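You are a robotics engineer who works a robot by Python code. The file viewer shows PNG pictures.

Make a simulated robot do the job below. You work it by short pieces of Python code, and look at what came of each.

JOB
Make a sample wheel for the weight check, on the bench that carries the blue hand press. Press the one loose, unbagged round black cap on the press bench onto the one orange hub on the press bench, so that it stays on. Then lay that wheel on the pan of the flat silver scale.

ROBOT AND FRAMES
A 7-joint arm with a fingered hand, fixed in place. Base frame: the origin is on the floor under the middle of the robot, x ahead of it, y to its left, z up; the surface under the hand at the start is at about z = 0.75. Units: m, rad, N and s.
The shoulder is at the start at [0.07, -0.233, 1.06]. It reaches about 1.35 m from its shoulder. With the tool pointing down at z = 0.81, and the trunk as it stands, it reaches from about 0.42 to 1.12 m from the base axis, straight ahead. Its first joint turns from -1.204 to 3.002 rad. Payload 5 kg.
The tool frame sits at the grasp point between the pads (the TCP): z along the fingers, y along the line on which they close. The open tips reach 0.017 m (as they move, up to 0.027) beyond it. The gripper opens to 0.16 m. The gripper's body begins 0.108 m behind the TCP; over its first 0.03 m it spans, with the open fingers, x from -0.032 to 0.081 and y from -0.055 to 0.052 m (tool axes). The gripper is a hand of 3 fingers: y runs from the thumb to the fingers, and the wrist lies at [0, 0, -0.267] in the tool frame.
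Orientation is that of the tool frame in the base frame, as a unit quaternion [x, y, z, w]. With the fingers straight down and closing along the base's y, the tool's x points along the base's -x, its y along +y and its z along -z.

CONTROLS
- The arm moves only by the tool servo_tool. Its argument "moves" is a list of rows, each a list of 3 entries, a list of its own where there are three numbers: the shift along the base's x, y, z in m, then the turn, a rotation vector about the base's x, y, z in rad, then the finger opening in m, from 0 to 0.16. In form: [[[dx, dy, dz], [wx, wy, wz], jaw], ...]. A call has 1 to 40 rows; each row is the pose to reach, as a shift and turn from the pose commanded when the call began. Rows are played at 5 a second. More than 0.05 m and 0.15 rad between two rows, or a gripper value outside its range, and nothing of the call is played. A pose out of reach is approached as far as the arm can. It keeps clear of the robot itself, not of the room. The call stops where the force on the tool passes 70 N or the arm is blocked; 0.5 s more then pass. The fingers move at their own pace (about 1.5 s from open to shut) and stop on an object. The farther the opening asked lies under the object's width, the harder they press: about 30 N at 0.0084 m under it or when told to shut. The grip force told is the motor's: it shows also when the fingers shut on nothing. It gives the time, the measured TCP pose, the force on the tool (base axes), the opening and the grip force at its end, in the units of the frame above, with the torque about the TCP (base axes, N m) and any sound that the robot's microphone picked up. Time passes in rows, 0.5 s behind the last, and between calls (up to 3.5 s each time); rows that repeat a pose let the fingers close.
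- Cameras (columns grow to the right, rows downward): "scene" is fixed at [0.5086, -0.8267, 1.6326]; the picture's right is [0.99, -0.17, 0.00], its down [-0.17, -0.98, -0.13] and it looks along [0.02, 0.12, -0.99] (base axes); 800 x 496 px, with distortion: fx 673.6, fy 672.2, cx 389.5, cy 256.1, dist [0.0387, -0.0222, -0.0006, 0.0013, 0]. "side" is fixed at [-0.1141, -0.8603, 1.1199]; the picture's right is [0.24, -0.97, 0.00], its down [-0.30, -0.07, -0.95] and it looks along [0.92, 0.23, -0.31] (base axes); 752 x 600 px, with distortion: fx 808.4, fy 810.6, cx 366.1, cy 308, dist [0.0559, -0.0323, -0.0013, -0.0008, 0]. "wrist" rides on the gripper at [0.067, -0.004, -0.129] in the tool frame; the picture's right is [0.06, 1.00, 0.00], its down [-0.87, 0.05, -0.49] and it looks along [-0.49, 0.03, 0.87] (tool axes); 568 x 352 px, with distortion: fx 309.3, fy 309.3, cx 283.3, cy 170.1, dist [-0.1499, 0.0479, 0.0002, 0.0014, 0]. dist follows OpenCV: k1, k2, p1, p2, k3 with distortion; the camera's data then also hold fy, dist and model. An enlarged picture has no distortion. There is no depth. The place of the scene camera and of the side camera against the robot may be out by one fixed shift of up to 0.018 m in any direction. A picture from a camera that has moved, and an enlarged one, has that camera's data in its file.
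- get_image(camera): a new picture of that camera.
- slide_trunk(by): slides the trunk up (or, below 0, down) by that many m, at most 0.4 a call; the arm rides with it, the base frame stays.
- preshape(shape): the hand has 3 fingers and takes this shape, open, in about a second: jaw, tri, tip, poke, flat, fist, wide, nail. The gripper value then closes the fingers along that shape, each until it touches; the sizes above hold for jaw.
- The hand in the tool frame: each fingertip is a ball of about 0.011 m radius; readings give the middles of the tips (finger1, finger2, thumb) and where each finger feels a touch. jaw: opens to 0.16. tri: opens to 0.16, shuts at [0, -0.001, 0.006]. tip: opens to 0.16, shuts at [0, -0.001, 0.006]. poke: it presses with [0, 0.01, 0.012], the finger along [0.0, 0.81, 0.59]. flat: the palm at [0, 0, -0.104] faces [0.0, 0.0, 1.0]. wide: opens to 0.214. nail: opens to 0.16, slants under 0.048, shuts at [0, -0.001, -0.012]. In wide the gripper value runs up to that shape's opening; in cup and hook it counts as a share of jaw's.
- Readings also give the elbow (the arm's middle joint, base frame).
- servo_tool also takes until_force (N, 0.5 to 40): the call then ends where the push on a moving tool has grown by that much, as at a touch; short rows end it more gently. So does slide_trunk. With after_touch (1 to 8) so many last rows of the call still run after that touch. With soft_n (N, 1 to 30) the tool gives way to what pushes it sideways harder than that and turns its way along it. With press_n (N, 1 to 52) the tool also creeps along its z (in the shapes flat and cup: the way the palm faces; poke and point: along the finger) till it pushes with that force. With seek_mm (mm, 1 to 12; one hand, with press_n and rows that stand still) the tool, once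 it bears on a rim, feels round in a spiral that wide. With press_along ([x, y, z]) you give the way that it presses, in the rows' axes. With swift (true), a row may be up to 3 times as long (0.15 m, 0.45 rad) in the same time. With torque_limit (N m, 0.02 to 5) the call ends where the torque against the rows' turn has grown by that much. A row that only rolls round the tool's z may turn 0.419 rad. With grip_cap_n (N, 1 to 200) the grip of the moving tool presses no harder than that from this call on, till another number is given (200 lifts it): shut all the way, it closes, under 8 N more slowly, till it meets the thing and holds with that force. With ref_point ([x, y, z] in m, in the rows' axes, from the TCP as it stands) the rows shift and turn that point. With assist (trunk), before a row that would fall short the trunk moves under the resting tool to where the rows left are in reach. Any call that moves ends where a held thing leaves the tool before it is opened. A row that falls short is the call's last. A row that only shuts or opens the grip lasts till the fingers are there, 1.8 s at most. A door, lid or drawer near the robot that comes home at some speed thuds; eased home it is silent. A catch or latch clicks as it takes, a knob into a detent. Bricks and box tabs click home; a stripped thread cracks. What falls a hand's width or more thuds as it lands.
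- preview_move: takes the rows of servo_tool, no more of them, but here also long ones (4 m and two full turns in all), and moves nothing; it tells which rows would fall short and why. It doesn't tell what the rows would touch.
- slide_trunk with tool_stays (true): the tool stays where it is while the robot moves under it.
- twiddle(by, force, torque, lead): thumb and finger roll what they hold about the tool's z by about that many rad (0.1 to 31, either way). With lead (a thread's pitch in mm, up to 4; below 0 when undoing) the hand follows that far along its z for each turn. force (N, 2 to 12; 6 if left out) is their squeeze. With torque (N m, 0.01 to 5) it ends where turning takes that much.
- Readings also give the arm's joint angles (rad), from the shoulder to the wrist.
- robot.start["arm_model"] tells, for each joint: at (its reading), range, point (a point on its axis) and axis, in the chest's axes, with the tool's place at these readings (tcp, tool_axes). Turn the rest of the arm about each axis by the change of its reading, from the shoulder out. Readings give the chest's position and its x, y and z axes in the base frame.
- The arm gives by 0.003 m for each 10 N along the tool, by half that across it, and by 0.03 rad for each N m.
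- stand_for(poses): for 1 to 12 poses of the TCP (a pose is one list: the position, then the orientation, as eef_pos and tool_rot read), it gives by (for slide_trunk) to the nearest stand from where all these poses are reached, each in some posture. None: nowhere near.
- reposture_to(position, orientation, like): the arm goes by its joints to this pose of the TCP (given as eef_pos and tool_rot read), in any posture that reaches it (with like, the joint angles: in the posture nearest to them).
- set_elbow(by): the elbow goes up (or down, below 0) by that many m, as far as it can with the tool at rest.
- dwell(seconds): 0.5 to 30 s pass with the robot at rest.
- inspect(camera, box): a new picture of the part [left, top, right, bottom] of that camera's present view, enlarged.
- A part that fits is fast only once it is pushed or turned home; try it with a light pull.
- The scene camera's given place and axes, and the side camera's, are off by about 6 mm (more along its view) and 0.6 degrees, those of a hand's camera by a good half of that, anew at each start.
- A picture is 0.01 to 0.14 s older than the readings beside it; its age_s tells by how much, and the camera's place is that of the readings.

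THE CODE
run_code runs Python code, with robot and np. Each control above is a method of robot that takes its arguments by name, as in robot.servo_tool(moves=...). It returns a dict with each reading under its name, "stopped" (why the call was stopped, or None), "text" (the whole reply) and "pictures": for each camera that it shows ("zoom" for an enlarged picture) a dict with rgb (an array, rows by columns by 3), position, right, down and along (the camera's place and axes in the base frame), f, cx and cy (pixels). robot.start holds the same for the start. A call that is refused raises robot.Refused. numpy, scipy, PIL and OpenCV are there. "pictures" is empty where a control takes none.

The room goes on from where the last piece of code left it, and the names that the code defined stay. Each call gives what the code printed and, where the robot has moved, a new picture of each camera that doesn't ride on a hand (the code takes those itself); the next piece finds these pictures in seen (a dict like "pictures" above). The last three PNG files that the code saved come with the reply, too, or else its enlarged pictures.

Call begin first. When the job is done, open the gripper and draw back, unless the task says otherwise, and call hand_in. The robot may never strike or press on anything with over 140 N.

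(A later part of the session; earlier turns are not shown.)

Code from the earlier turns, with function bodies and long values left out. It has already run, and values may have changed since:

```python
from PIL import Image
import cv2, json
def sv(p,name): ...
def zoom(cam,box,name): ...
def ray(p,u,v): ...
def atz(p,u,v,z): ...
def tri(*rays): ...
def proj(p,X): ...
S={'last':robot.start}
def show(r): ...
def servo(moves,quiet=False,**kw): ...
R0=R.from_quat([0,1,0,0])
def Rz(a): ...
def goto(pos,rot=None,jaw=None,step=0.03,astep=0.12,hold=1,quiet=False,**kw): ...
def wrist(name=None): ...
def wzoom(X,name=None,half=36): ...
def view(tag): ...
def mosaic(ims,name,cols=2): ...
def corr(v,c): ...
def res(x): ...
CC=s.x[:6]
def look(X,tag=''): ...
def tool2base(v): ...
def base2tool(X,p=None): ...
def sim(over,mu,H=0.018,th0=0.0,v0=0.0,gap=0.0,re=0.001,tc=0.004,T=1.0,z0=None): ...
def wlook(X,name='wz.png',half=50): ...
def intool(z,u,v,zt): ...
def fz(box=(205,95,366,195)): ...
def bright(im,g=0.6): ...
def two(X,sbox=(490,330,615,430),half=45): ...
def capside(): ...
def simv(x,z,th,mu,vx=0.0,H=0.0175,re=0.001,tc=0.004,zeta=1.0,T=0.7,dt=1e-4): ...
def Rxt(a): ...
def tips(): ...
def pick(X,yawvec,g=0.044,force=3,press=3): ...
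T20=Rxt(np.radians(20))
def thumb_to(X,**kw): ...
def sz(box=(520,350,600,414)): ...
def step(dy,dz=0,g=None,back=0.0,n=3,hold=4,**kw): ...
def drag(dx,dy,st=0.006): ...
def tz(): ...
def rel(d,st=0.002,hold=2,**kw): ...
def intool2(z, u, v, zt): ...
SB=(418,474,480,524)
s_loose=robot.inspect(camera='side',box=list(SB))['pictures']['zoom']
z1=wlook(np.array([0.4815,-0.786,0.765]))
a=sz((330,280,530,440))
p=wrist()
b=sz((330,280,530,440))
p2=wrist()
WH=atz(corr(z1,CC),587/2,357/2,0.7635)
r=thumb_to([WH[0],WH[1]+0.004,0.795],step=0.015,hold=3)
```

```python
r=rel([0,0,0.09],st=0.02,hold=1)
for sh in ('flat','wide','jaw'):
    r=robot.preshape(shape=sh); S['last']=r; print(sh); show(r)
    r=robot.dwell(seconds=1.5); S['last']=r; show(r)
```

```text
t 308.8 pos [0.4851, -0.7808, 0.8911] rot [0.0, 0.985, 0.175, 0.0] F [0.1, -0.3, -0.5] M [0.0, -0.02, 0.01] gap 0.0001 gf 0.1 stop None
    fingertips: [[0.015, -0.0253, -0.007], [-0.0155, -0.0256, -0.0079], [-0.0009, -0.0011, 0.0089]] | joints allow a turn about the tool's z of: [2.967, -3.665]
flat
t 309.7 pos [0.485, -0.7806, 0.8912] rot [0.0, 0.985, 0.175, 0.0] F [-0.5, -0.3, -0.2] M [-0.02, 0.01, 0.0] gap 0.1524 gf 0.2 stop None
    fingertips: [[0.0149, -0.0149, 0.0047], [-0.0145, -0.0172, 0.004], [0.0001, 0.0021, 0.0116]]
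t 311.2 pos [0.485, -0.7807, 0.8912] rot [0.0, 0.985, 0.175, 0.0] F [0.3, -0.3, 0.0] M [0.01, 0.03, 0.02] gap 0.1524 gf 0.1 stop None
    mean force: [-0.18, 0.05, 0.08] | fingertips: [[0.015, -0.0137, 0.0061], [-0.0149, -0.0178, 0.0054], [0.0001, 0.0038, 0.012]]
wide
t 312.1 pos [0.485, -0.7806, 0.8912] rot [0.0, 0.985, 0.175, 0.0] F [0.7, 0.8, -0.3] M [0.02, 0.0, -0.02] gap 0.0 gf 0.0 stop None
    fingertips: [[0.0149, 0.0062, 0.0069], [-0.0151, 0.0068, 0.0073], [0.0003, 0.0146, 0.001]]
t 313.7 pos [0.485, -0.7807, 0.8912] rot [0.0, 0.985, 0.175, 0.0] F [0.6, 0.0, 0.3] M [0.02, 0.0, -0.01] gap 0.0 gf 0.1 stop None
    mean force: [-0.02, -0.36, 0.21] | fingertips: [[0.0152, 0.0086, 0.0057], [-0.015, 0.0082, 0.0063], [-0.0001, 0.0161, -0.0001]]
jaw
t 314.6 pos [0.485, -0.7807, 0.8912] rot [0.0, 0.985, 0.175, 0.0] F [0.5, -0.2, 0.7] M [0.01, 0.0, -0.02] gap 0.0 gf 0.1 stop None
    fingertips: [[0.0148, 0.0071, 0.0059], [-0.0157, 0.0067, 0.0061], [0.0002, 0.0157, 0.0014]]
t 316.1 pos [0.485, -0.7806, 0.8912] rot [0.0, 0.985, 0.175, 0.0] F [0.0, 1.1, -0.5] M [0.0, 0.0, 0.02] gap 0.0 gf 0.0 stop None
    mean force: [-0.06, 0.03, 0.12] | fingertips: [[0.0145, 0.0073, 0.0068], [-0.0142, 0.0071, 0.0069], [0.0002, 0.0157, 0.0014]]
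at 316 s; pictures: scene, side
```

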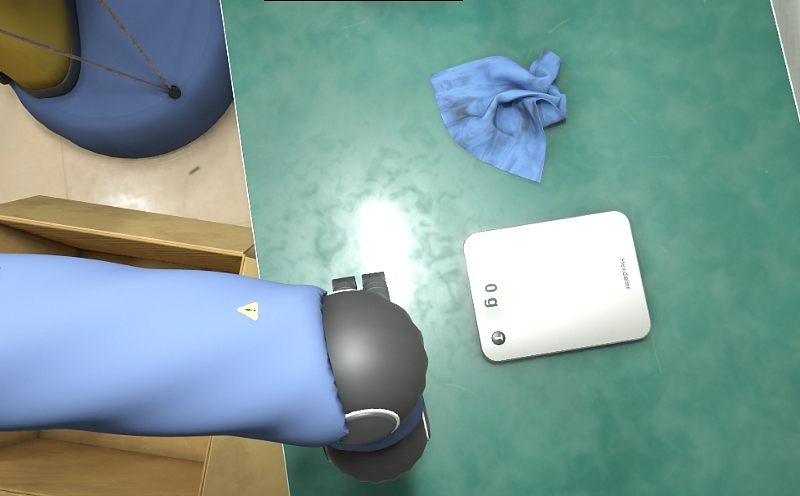

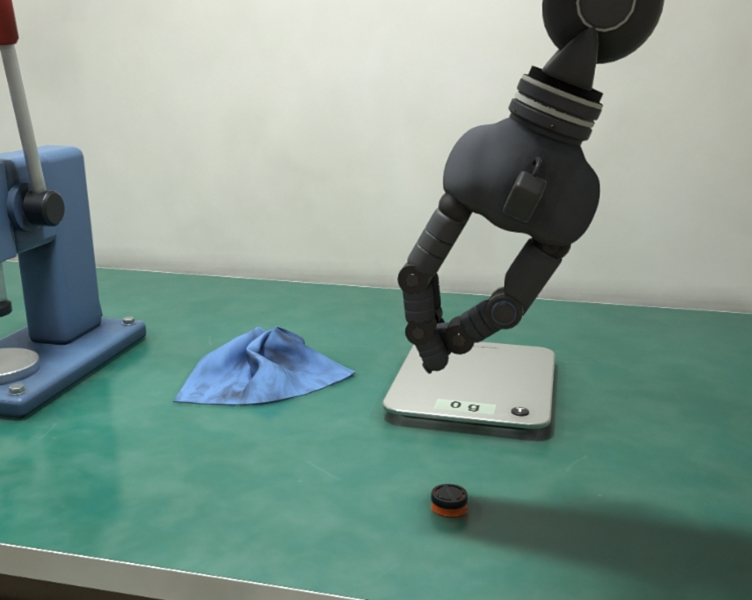

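```python
def shape(sh,wait=1.0):
    r=robot.preshape(shape=sh); r=robot.dwell(seconds=wait); S['last']=r; print(sh,r['finger_gap'],r['finger_force'],r['fingertips']); return r
def free(): 
    t=np.array(S['last']['fingertips']); return t[0,1]-t[2,1]>0.04
for sh in ('flat','wide','flat','wide'):
    shape(sh)
    if free(): break
Image.fromarray(sz((370,260,530,388))).save('sz.png')
```

```text
flat 0.1521 0.1 [[0.0148, 0.0087, 0.0162], [-0.0152, 0.0106, 0.0171], [-0.0004, 0.0183, 0.007]]
wide 0.2135 0.0 [[0.0146, 0.118, -0.0122], [-0.0152, 0.1183, -0.0112], [0.0004, -0.1191, -0.016]]
at 322 s; pictures: scene, side, sz.png
```

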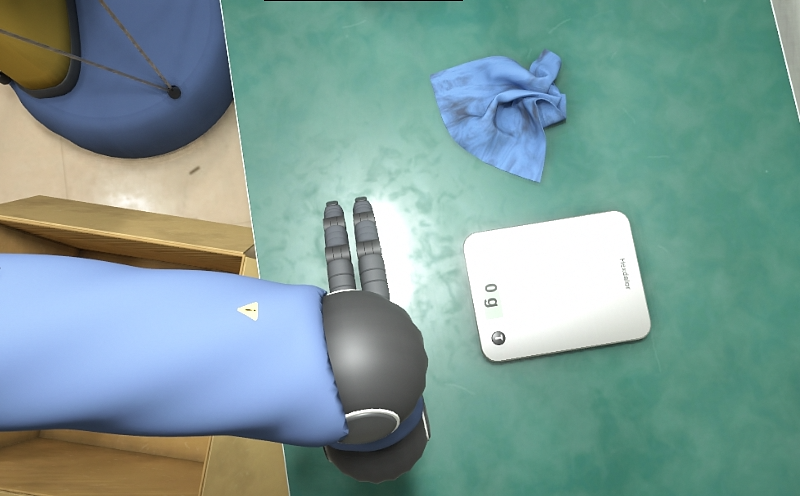

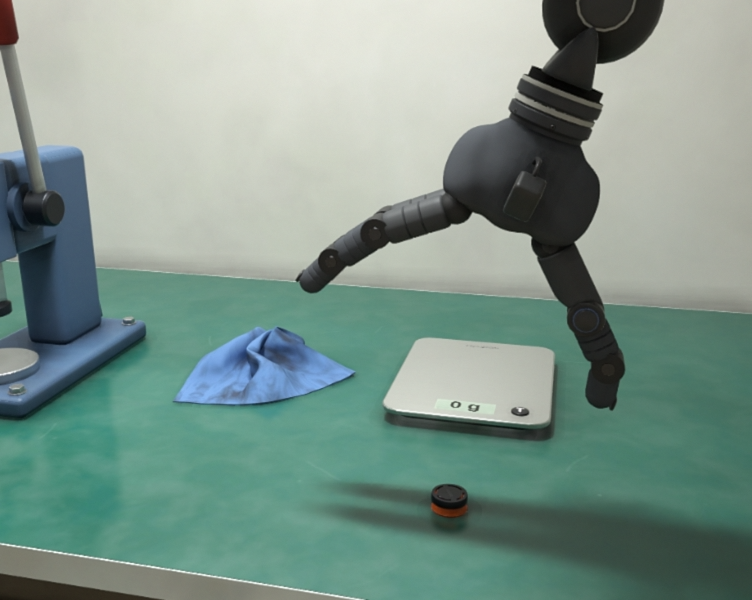

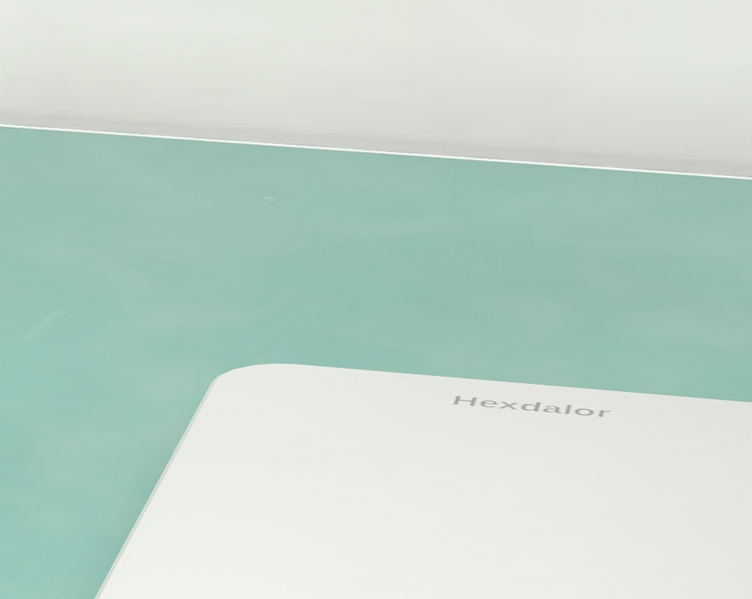

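```python
shape('jaw'); S['jaw']=0.16
WH=np.array([0.4822,-0.7850,0.7635])
r=thumb_to([WH[0],WH[1]+0.003,0.82],step=0.02,hold=1)
r=thumb_to([WH[0],WH[1]+0.003,0.788],step=0.008,hold=3)
print(tips().round(4), r['joint angles'])
z,s=two(WH,(400,430,510,520),half=60)
```

```text
jaw 0.1595 0.1 [[0.0156, 0.0906, 0.0062], [-0.0145, 0.0913, 0.0065], [0.0002, -0.092, 0.0043]]
t 325.5 pos [0.4817, -0.696, 0.8568] rot [0.0, 0.985, 0.175, 0.0] F [1.1, 0.5, -0.4] M [-0.01, 0.02, 0.0] gap 0.1595 gf 0.0 stop None
    fingertips: [[0.0156, 0.0906, 0.0062], [-0.0145, 0.0913, 0.0065], [0.0002, -0.092, 0.0043]] | joints allow a turn about the tool's z of: [2.793, -3.665]
t 327.1 pos [0.4813, -0.6985, 0.8241] rot [0.0, 0.985, 0.172, -0.002] F [0.0, -0.1, -0.1] M [0.02, -0.01, 0.01] gap 0.1595 gf 0.1 stop None
    mean force: [-0.42, -0.27, -0.5] | fingertips: [[0.0156, 0.0906, 0.0062], [-0.0145, 0.0913, 0.0065], [0.0002, -0.092, 0.0043]] | joints allow a turn about the tool's z of: [2.793, -3.665]
[[ 0.4657 -0.6112  0.849 ]
 [ 0.4958 -0.6104  0.8489]
 [ 0.481  -0.7836  0.7889]] [0.178, 2.039, -0.459, 1.861, -1.103, 0.698, 0.257]
at 327 s; pictures: scene, side, m.png
```

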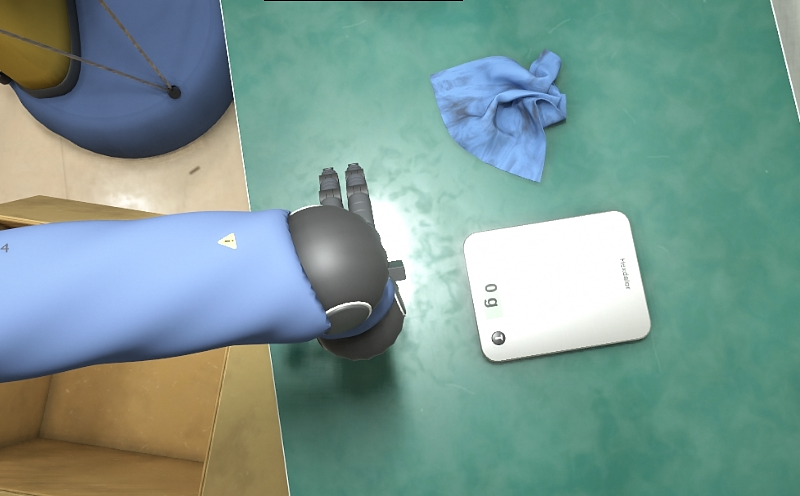

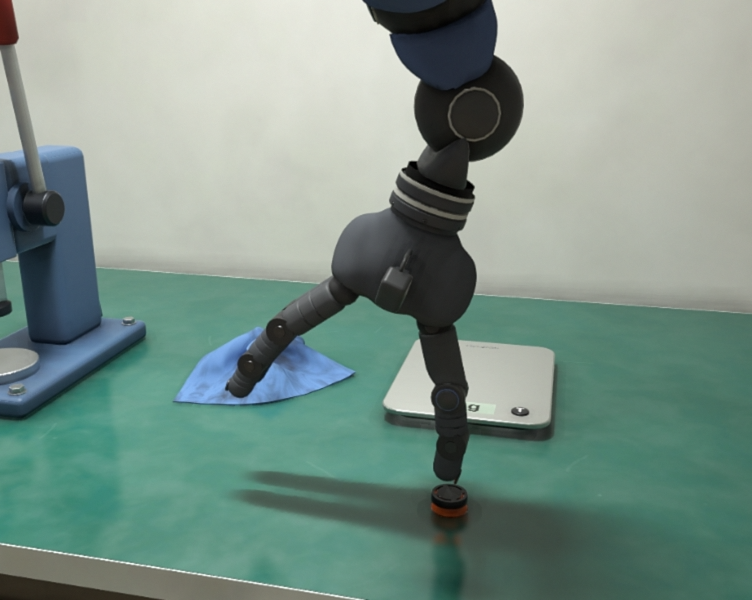

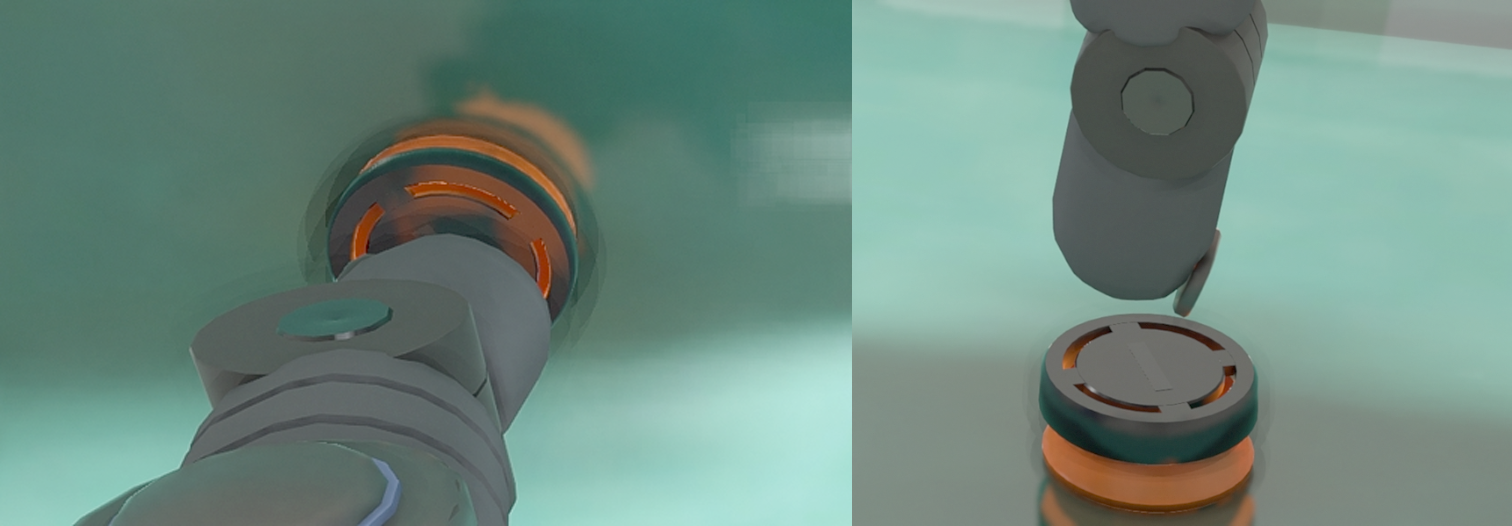

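```python
r=servo([[[0.0007,0.0003,-0.0012*i],[0,0,0],0.16] for i in range(1,15)],until_force=3)
print(tips().round(4))
a=sz((410,460,490,524))
r=servo([[[0,0,0],[0,0,0],0.16]]*10,press_n=10,press_along=[0,0,-1])
b=sz((410,460,490,524)); mosaic([a,b],'m.png')
```

```text
t 330.3 pos [0.483, -0.6973, 0.812] rot [0.001, 0.986, 0.169, -0.003] F [0.3, 0.4, 0.5] M [-0.08, 0.0, -0.03] gap 0.1595 gf 0.0 stop stopped in row 13: the force on the tool changed by as much as was asked; the commanded pose now lies on the row's line, as far along as the tool got
    fingertips: [[0.0156, 0.0906, 0.0062], [-0.0145, 0.0913, 0.0065], [0.0002, -0.092, 0.0043]] | touch: [-, -, [-0.0002, -0.1024, 0.0139]] | joints allow a turn about the tool's z of: [2.793, -3.665] | stopped in row 13: the force on the tool changed by as much as was asked; the commanded pose now lies on the row's line, as far along as the tool got
[[ 0.4676 -0.6098  0.8364]
 [ 0.4977 -0.6091  0.8362]
 [ 0.4825 -0.7826  0.7773]]
t 332.7 pos [0.4827, -0.6982, 0.8099] rot [0.0, 0.987, 0.16, -0.002] F [-0.1, 1.8, 8.5] M [-0.77, 0.03, -0.05] gap 0.1601 gf 0.1 stop None
    mean force: [-0.39, 1.03, 8.23] | fingertips: [[0.0156, 0.0906, 0.0062], [-0.0145, 0.0913, 0.0065], [0.0002, -0.092, 0.0043]] | touch: [-, -, [0.0006, -0.1003, 0.0146]] | joints allow a turn about the tool's z of: [2.793, -3.665]
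at 333 s; pictures: scene, side, m.png
```

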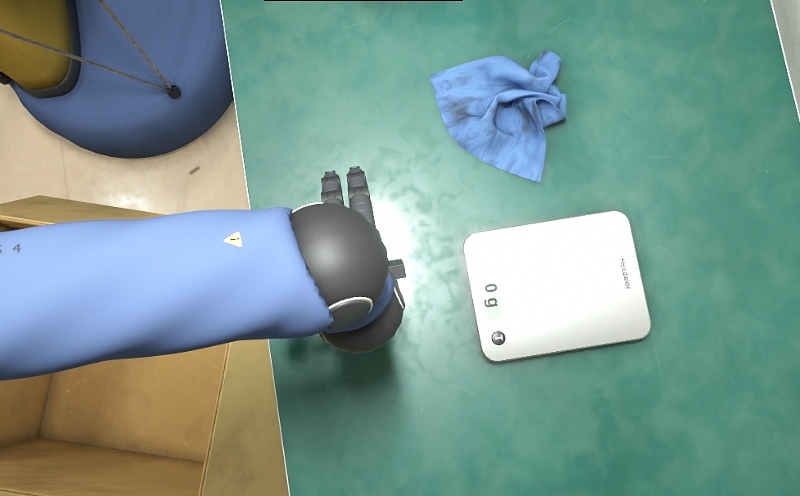

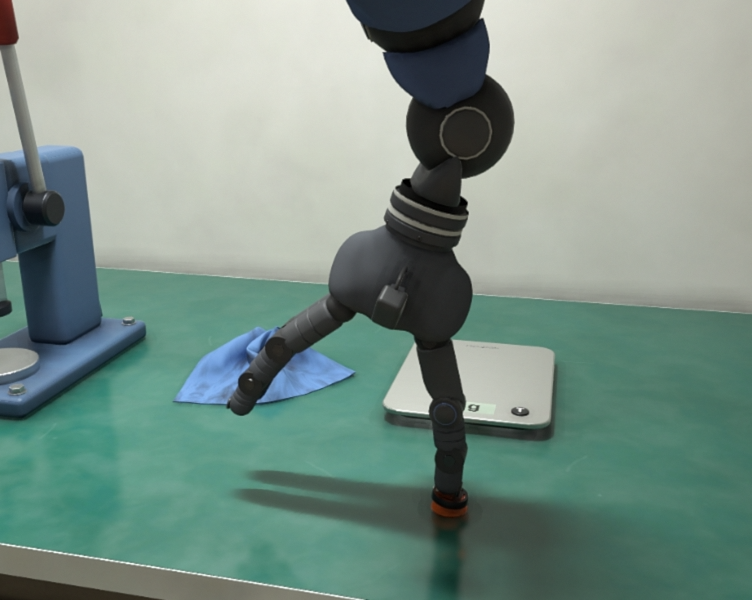

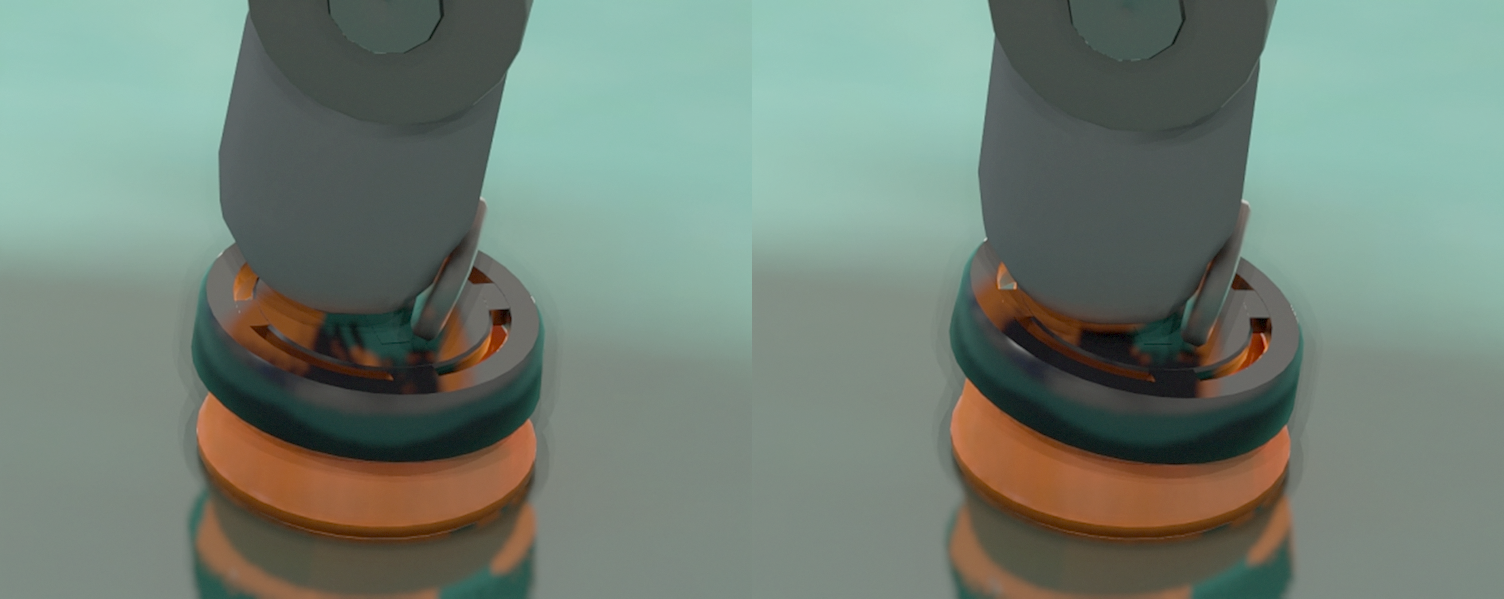

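```python
r=servo([[[0,0,0.003],[0,0,0],0.16],[[0,0,0.006],[0,0,0],0.16],[[0,0,0.007],[0,0,0],0.16],[[0,0.0045,0.007],[0,0,0],0.16],[[0,0.0045,0.007],[0,0,0],0.16]])
r=servo([[[0,0,-0.0007*i],[0,0,0],0.16] for i in range(1,12)],until_force=2.5)
a=sz((410,460,490,524))
def push(dF,extra_y=0.0,hold=3):
    n=max(2,int(abs(dF)/2.0))
    d=np.array([0,0.000048*dF+extra_y,-0.000285*dF]); w=np.array([0.00245*dF,0,0])
    return servo([[d*i/n,w*i/n,0.16] for i in range(1,n+1)]+[[d,w,0.16]]*hold)
r=push(10); b=sz((410,460,490,524)); mosaic([a,b],'m.png')
```

```text
t 334.3 pos [0.4824, -0.693, 0.8131] rot [0.001, 0.985, 0.172, -0.003] F [-0.5, 0.2, -1.1] M [-0.01, -0.02, -0.03] gap 0.1587 gf 0.3 stop None
    fingertips: [[0.0156, 0.0906, 0.0062], [-0.0145, 0.0913, 0.0065], [-0.0002, -0.0916, 0.0042]] | joints allow a turn about the tool's z of: [2.793, -3.665]
t 335.4 pos [0.4825, -0.6935, 0.8121] rot [0.0, 0.985, 0.17, -0.002] F [-0.3, -0.2, 0.7] M [-0.05, -0.02, 0.01] gap 0.1599 gf 0.0 stop stopped in row 3: the force on the tool changed by as much as was asked; the commanded pose now lies on the row's line, as far along as the tool got
    fingertips: [[0.0156, 0.0906, 0.0062], [-0.0145, 0.0913, 0.0065], [0.0, -0.093, 0.0053]] | touch: [-, -, [-0.0017, -0.1022, 0.0141]] | joints allow a turn about the tool's z of: [2.793, -3.665] | stopped in row 3: the force on the tool changed by as much as was asked; the commanded pose now lies on the row's line, as far along as the tool got
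t 337.3 pos [0.483, -0.6925, 0.8107] rot [0.003, 0.985, 0.173, -0.003] F [-0.1, 0.8, 10.5] M [-0.94, 0.04, -0.05] gap 0.1599 gf 0.1 stop None
    mean force: [-0.57, -0.02, 9.59] | fingertips: [[0.0156, 0.0906, 0.0062], [-0.0145, 0.0913, 0.0065], [0.0, -0.093, 0.0053]] | touch: [-, -, [-0.0011, -0.1039, 0.0121]] | joints allow a turn about the tool's z of: [2.793, -3.665]
at 337 s; pictures: scene, side, m.png
```

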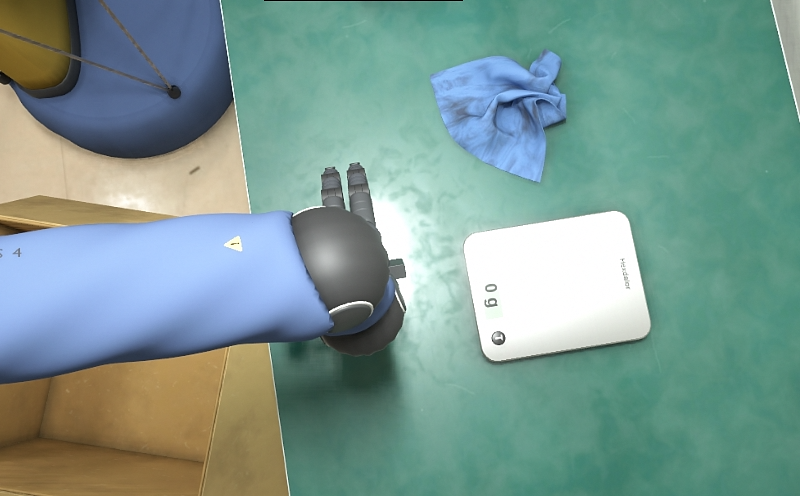

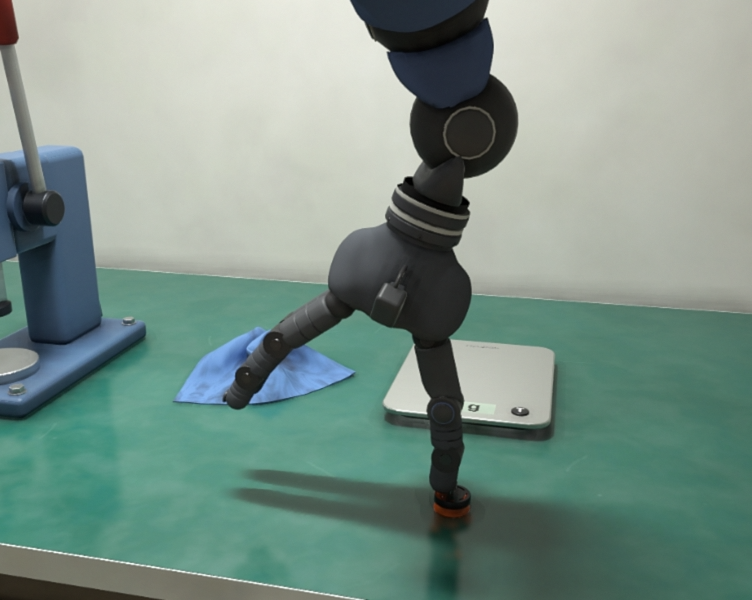

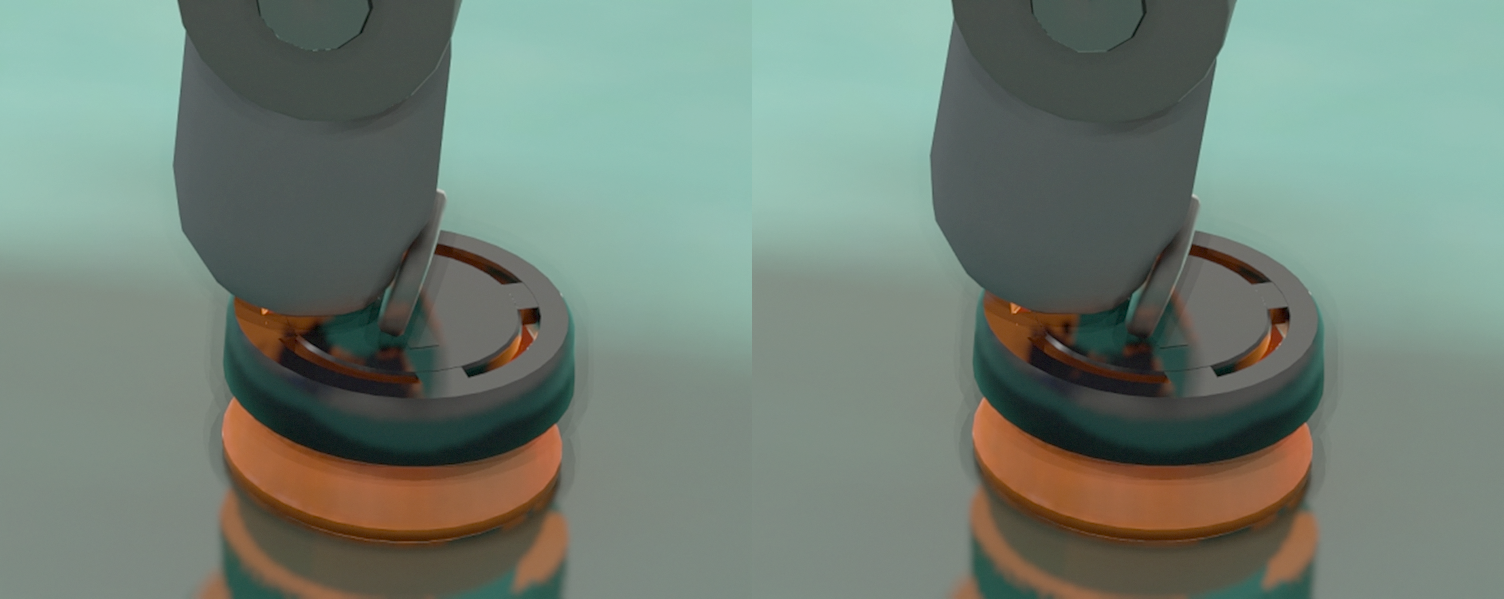

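```python
ims=[]
for k in range(3):
    r=push(10); ims.append(sz((420,470,490,526)))
    if 'click' in r['text'] or 'snap' in r['text'] or r['stopped']: break
mosaic(ims,'m.png')
```

```text
t 339.0 pos [0.4826, -0.6927, 0.8109] rot [0.002, 0.985, 0.174, -0.001] F [-1.7, 1.5, 17.5] M [-1.52, 0.02, -0.11] gap 0.1599 gf 0.0 stop None
    mean force: [-0.51, 0.41, 16.24] | fingertips: [[0.0156, 0.0906, 0.0062], [-0.0145, 0.0913, 0.0065], [0.0003, -0.0916, 0.0049]] | touch: [-, -, [0.0001, -0.1037, 0.0128]] | joints allow a turn about the tool's z of: [2.793, -3.665] | heard: snap
at 339 s; pictures: scene, side, m.png
```

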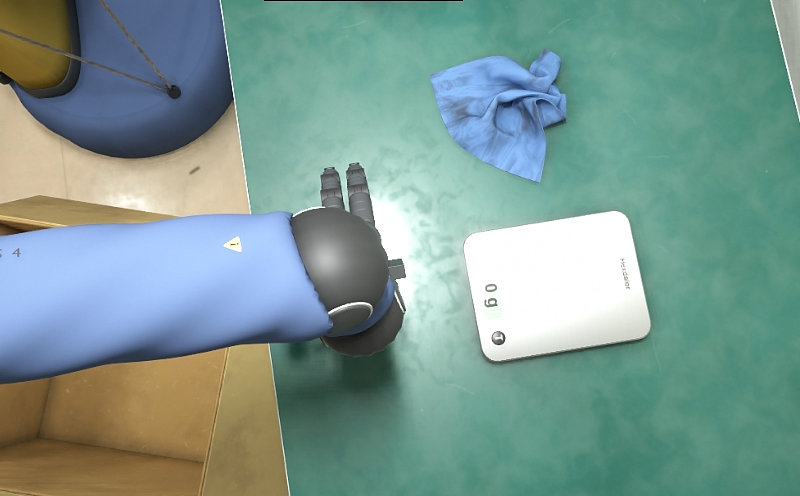

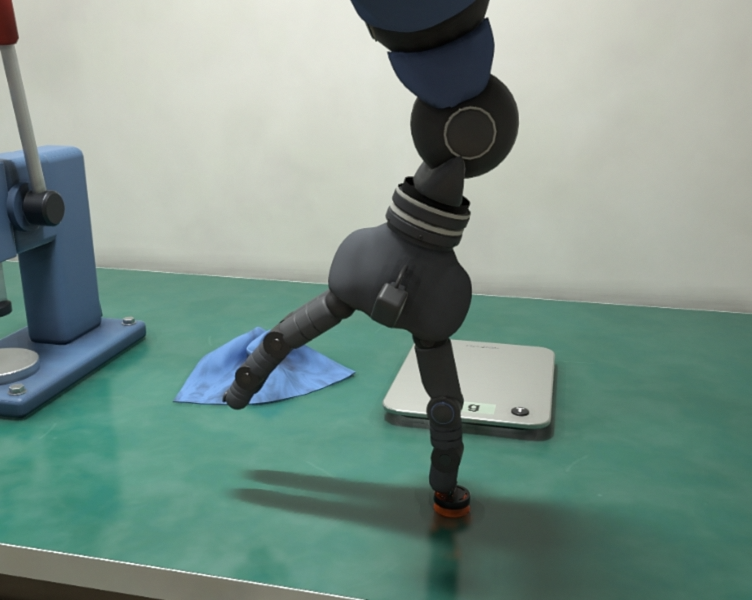

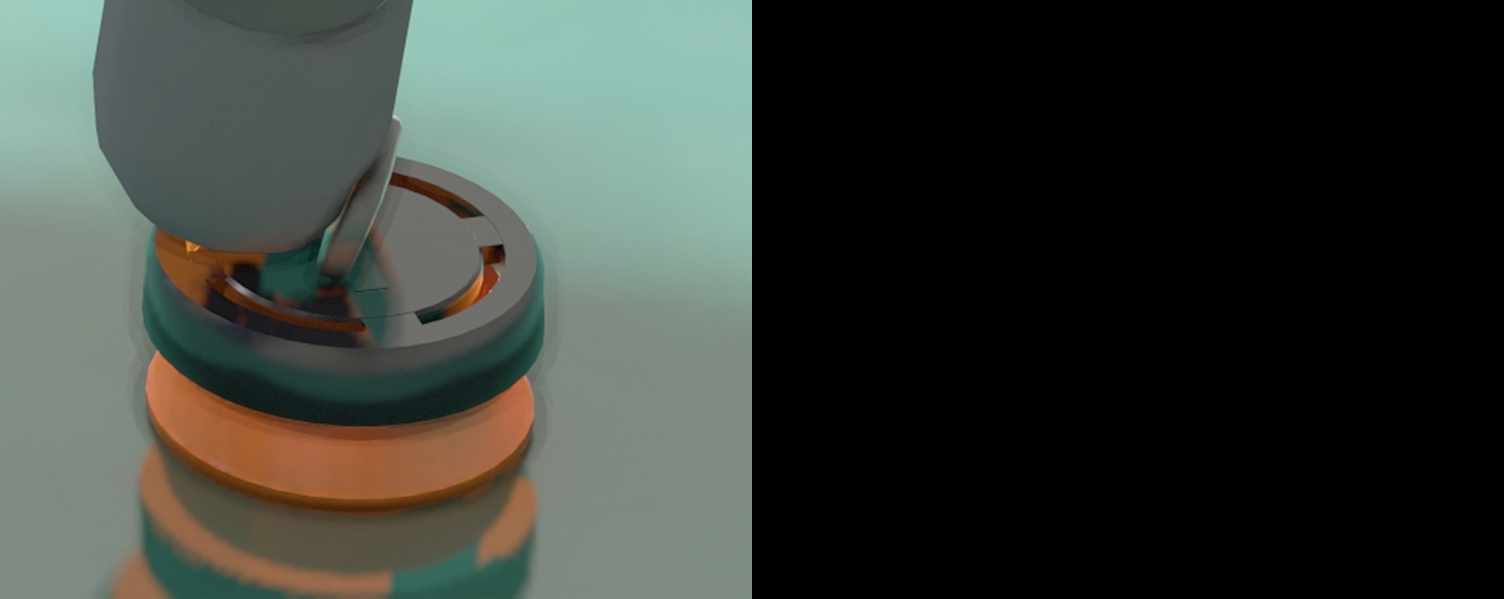

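```python
r=push(8); a=sz((420,470,490,526))
r=push(-28,hold=1)
r=rel([0,0,0.004],st=0.002,hold=0); r=rel([0,0,0.05],st=0.015,hold=1)
b=sz((420,470,490,526)); mosaic([a,b],'m.png')
```

```text
t 340.5 pos [0.4821, -0.694, 0.8119] rot [0.005, 0.984, 0.176, 0.0] F [-1.9, 0.0, 22.7] M [-1.91, 0.1, -0.12] gap 0.1601 gf 0.1 stop None
    mean force: [-1.73, 0.94, 21.67] | fingertips: [[0.0156, 0.0906, 0.0062], [-0.0145, 0.0913, 0.0065], [0.0003, -0.0916, 0.0049]] | touch: [-, -, [0.0012, -0.1025, 0.0145]] | joints allow a turn about the tool's z of: [2.793, -3.84]
t 343.7 pos [0.4819, -0.6939, 0.8116] rot [0.001, 0.985, 0.171, 0.0] F [0.5, -0.3, 2.0] M [-0.18, 0.02, 0.02] gap 0.1593 gf 0.0 stop None
    fingertips: [[0.0156, 0.0906, 0.0062], [-0.0145, 0.0913, 0.0065], [-0.0006, -0.0913, 0.0055]] | touch: [-, -, [0.0005, -0.102, 0.0137]] | joints allow a turn about the tool's z of: [2.793, -3.665]
t 344.5 pos [0.4822, -0.6933, 0.8148] rot [0.0, 0.985, 0.173, 0.001] F [-0.8, -0.7, 0.7] M [0.01, -0.01, -0.01] gap 0.1597 gf 0.0 stop None
    fingertips: [[0.0156, 0.0906, 0.0062], [-0.0145, 0.0913, 0.0065], [0.0005, -0.0924, 0.0044]] | joints allow a turn about the tool's z of: [2.793, -3.665]
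t 345.8 pos [0.483, -0.693, 0.8634] rot [0.0, 0.985, 0.173, 0.001] F [-0.4, 0.0, -0.3] M [-0.02, 0.01, 0.01] gap 0.1597 gf 0.0 stop None
    fingertips: [[0.0156, 0.0906, 0.0062], [-0.0145, 0.0913, 0.0065], [0.0005, -0.0924, 0.0044]] | joints allow a turn about the tool's z of: [2.793, -3.665]
at 346 s; pictures: scene, side, m.png
```

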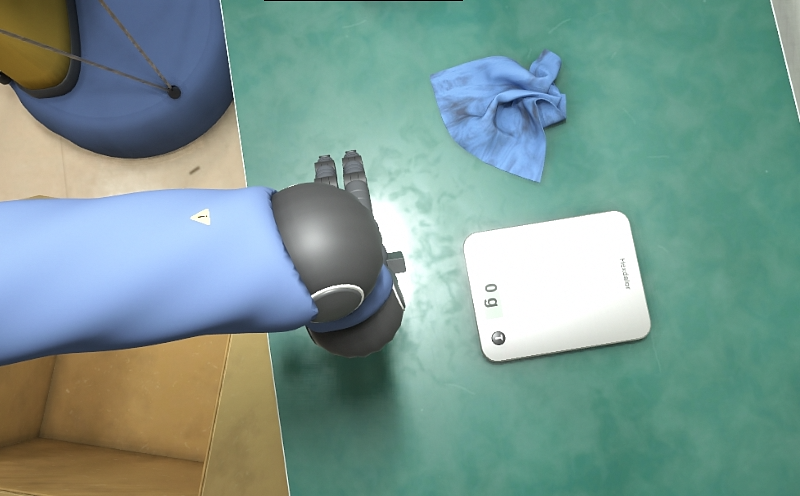

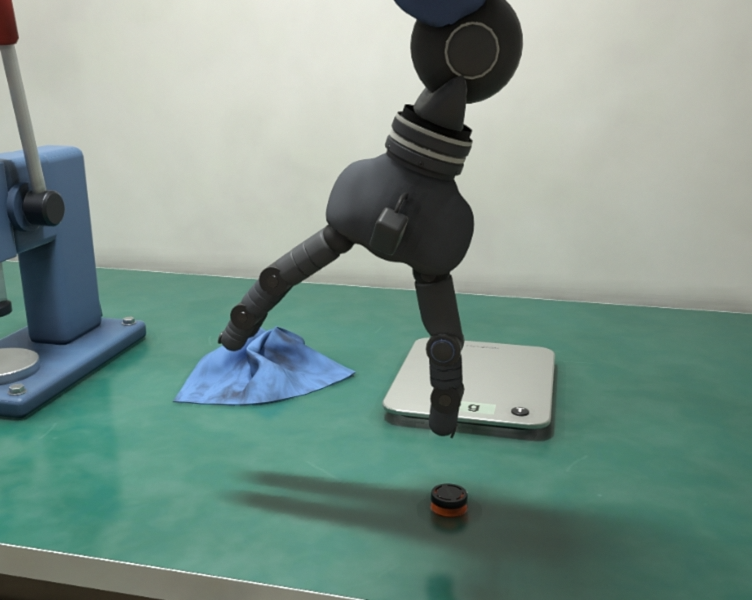

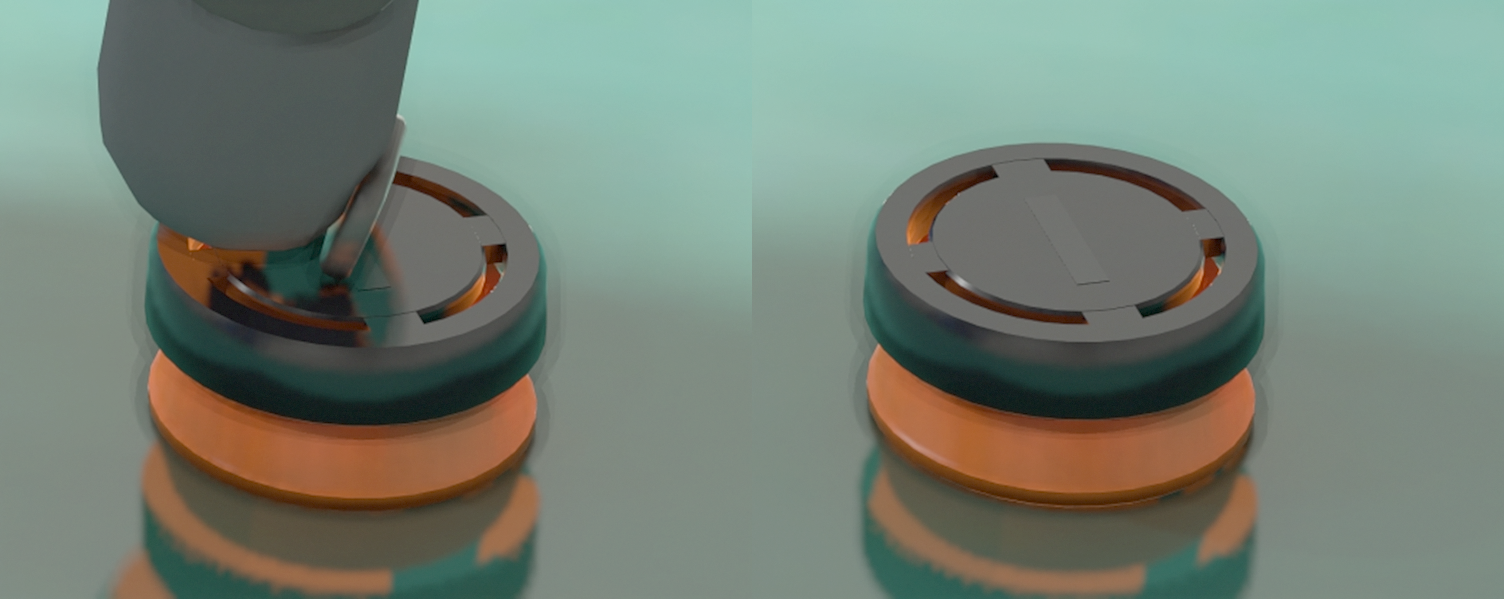

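```python
r=goto([0.482,-0.786,0.85],R0,hold=0)
r=robot.preshape(shape='nail'); S['last']=r
r=goto([0.482,-0.786,0.82],R0,jaw=0.046,hold=5,grip_cap_n=20)
r=goto([0.482,-0.786,0.785],R0,step=0.008,hold=3)
z1=wlook(np.array([0.482,-0.785,0.764]))
```

```text
t 347.0 pos [0.4818, -0.786, 0.8501] rot [0.0, 1.0, 0.001, -0.002] F [-0.1, -0.4, 0.1] M [0.01, 0.01, 0.0] gap 0.1597 gf 0.0 stop None
    fingertips: [[0.0156, 0.0906, 0.0062], [-0.0145, 0.0913, 0.0065], [0.0005, -0.0924, 0.0044]] | joints allow a turn about the tool's z of: [2.793, -3.491]
t 349.6 pos [0.4825, -0.7865, 0.8208] rot [0.0, 1.0, 0.0, -0.002] F [0.5, 0.2, -0.3] M [0.03, 0.0, -0.01] gap 0.0675 gf 0.1 stop None
    mean force: [-0.04, -0.25, -0.1] | fingertips: [[0.015, 0.0351, -0.0072], [-0.0148, 0.0359, -0.0075], [0.0005, -0.0527, 0.0056]] | joints allow a turn about the tool's z of: [2.793, -3.491]
t 351.3 pos [0.4818, -0.7859, 0.7864] rot [0.0, 1.0, 0.001, 0.001] F [-0.5, -0.9, 0.5] M [0.03, 0.0, -0.02] gap 0.0475 gf 0.1 stop None
    mean force: [-0.43, -0.28, -0.04] | fingertips: [[0.015, 0.0328, -0.0118], [-0.0149, 0.0332, -0.0118], [0.0, -0.0352, -0.0136]] | joints allow a turn about the tool's z of: [2.793, -3.491]
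at 351 s; pictures: scene, side, wz.png
```

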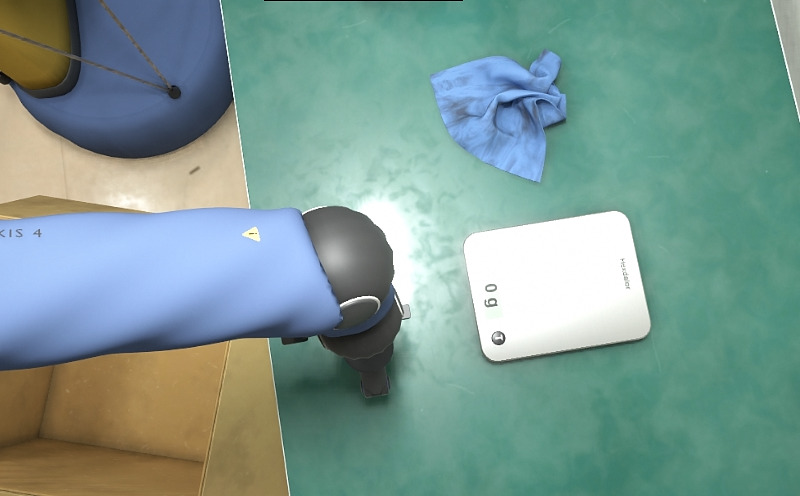

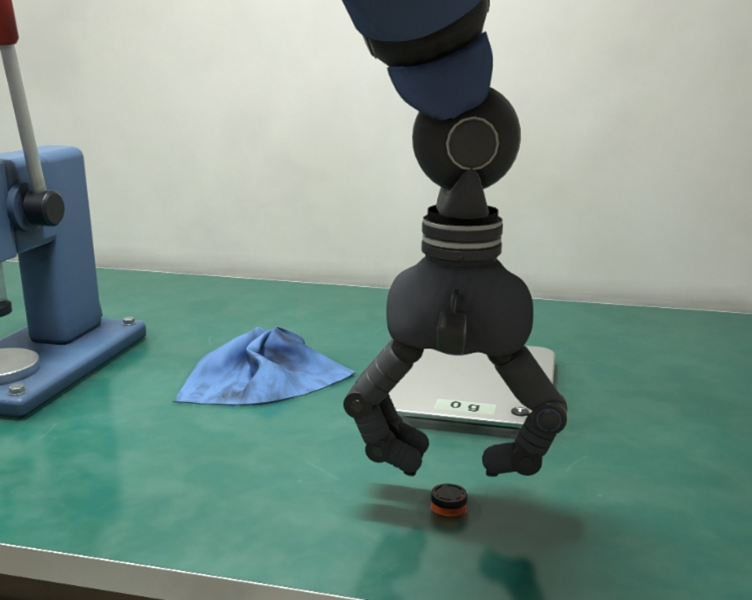

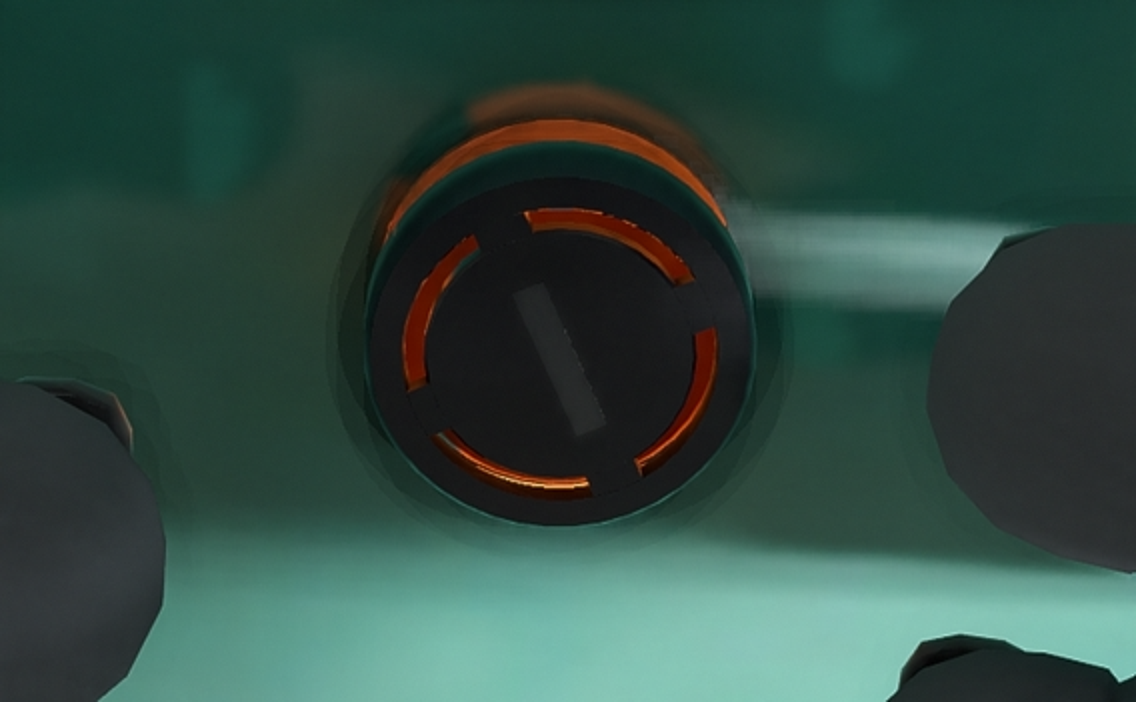

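```python
c=intool2(z1,560/2,360/2,0.7858-0.7642); print(c)
d=R0.apply(c-[0,0.0012,0])
r=servo([[[d[0],d[1],-0.005*i],[0,0,0],0.046] for i in range(1,7)]+[[[d[0],d[1],-0.030-0.0012*i],[0,0,0],0.046] for i in range(1,11)],until_force=2.5)
print(r['eef_pos'])
r=servo([[[0,0,0.0005],[0,0,0],0.046]]*2+[[[0,0,0.0005],[0,0,0],0.0]]*6,grip_cap_n=4); S['jaw']=0.0
a=sz((405,455,495,527))
r=rel([0,0,0.008],st=0.0015,hold=2)
r=robot.dwell(seconds=4); S['last']=r; show(r)
b=sz((405,455,495,527)); mosaic([a,b],'m.png')
```

```text
[-2.89860366e-05  2.31105125e-03  2.16000000e-02]
t 354.7 pos [0.4823, -0.7849, 0.7486] rot [0.0, 1.0, 0.001, 0.001] F [-1.1, -0.3, 0.3] M [0.04, 0.04, 0.03] gap 0.0476 gf 0.0 stop stopped in row 14: the force on the tool changed by as much as was asked; the commanded pose now lies on the row's line, as far along as the tool got
    fingertips: [[0.015, 0.0341, -0.0122], [-0.0149, 0.0332, -0.0118], [0.0, -0.0352, -0.0136]] | touch: [[0.0178, 0.0283, -0.0006], -, -] | joints allow a turn about the tool's z of: [2.793, -3.491] | stopped in row 14: the force on the tool changed by as much as was asked; the commanded pose now lies on the row's line, as far along as the tool got
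[0.4823, -0.7849, 0.7486]
t 357.5 pos [0.4824, -0.7849, 0.7488] rot [0.0, 1.0, 0.001, 0.002] F [-0.3, 0.1, 0.0] M [0.01, -0.03, 0.03] gap 0.0212 gf 3.4 stop None
    mean force: [0.08, -0.04, 0.23] | fingertips: [[0.0153, 0.0206, -0.0115], [-0.0148, 0.0195, -0.0115], [-0.0003, -0.0251, -0.013]] | touch: [[0.0101, 0.0137, -0.0109], [-0.0101, 0.0124, -0.0116], [0.0008, -0.0137, -0.0126]] | joints allow a turn about the tool's z of: [2.793, -3.491]
t 359.2 pos [0.4815, -0.786, 0.7564] rot [0.0, 1.0, 0.001, 0.002] F [-0.6, 0.4, -0.8] M [-0.05, -0.01, 0.0] gap 0.0212 gf 2.9 stop None
    mean force: [0.32, -0.17, -0.16] | fingertips: [[0.0153, 0.0206, -0.0115], [-0.015, 0.0201, -0.0109], [-0.0003, -0.0251, -0.013]] | touch: [[0.0096, 0.0132, -0.0103], [-0.0099, 0.0121, -0.0111], [0.0, -0.0149, -0.0129]] | joints allow a turn about the tool's z of: [2.793, -3.491]
t 363.2 pos [0.4815, -0.786, 0.7563] rot [0.0, 1.0, 0.001, 0.001] F [0.2, -0.1, 0.0] M [-0.03, 0.04, -0.01] gap 0.0212 gf 3.0 stop None
    mean force: [0.02, 0.08, -0.09] | fingertips: [[0.0153, 0.0206, -0.0115], [-0.015, 0.0201, -0.0109], [-0.0003, -0.0251, -0.013]] | touch: [[0.01, 0.0141, -0.0111], [-0.0096, 0.0118, -0.0112], [0.0003, -0.0146, -0.0122]]
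at 363 s; pictures: scene, side, m.png
```

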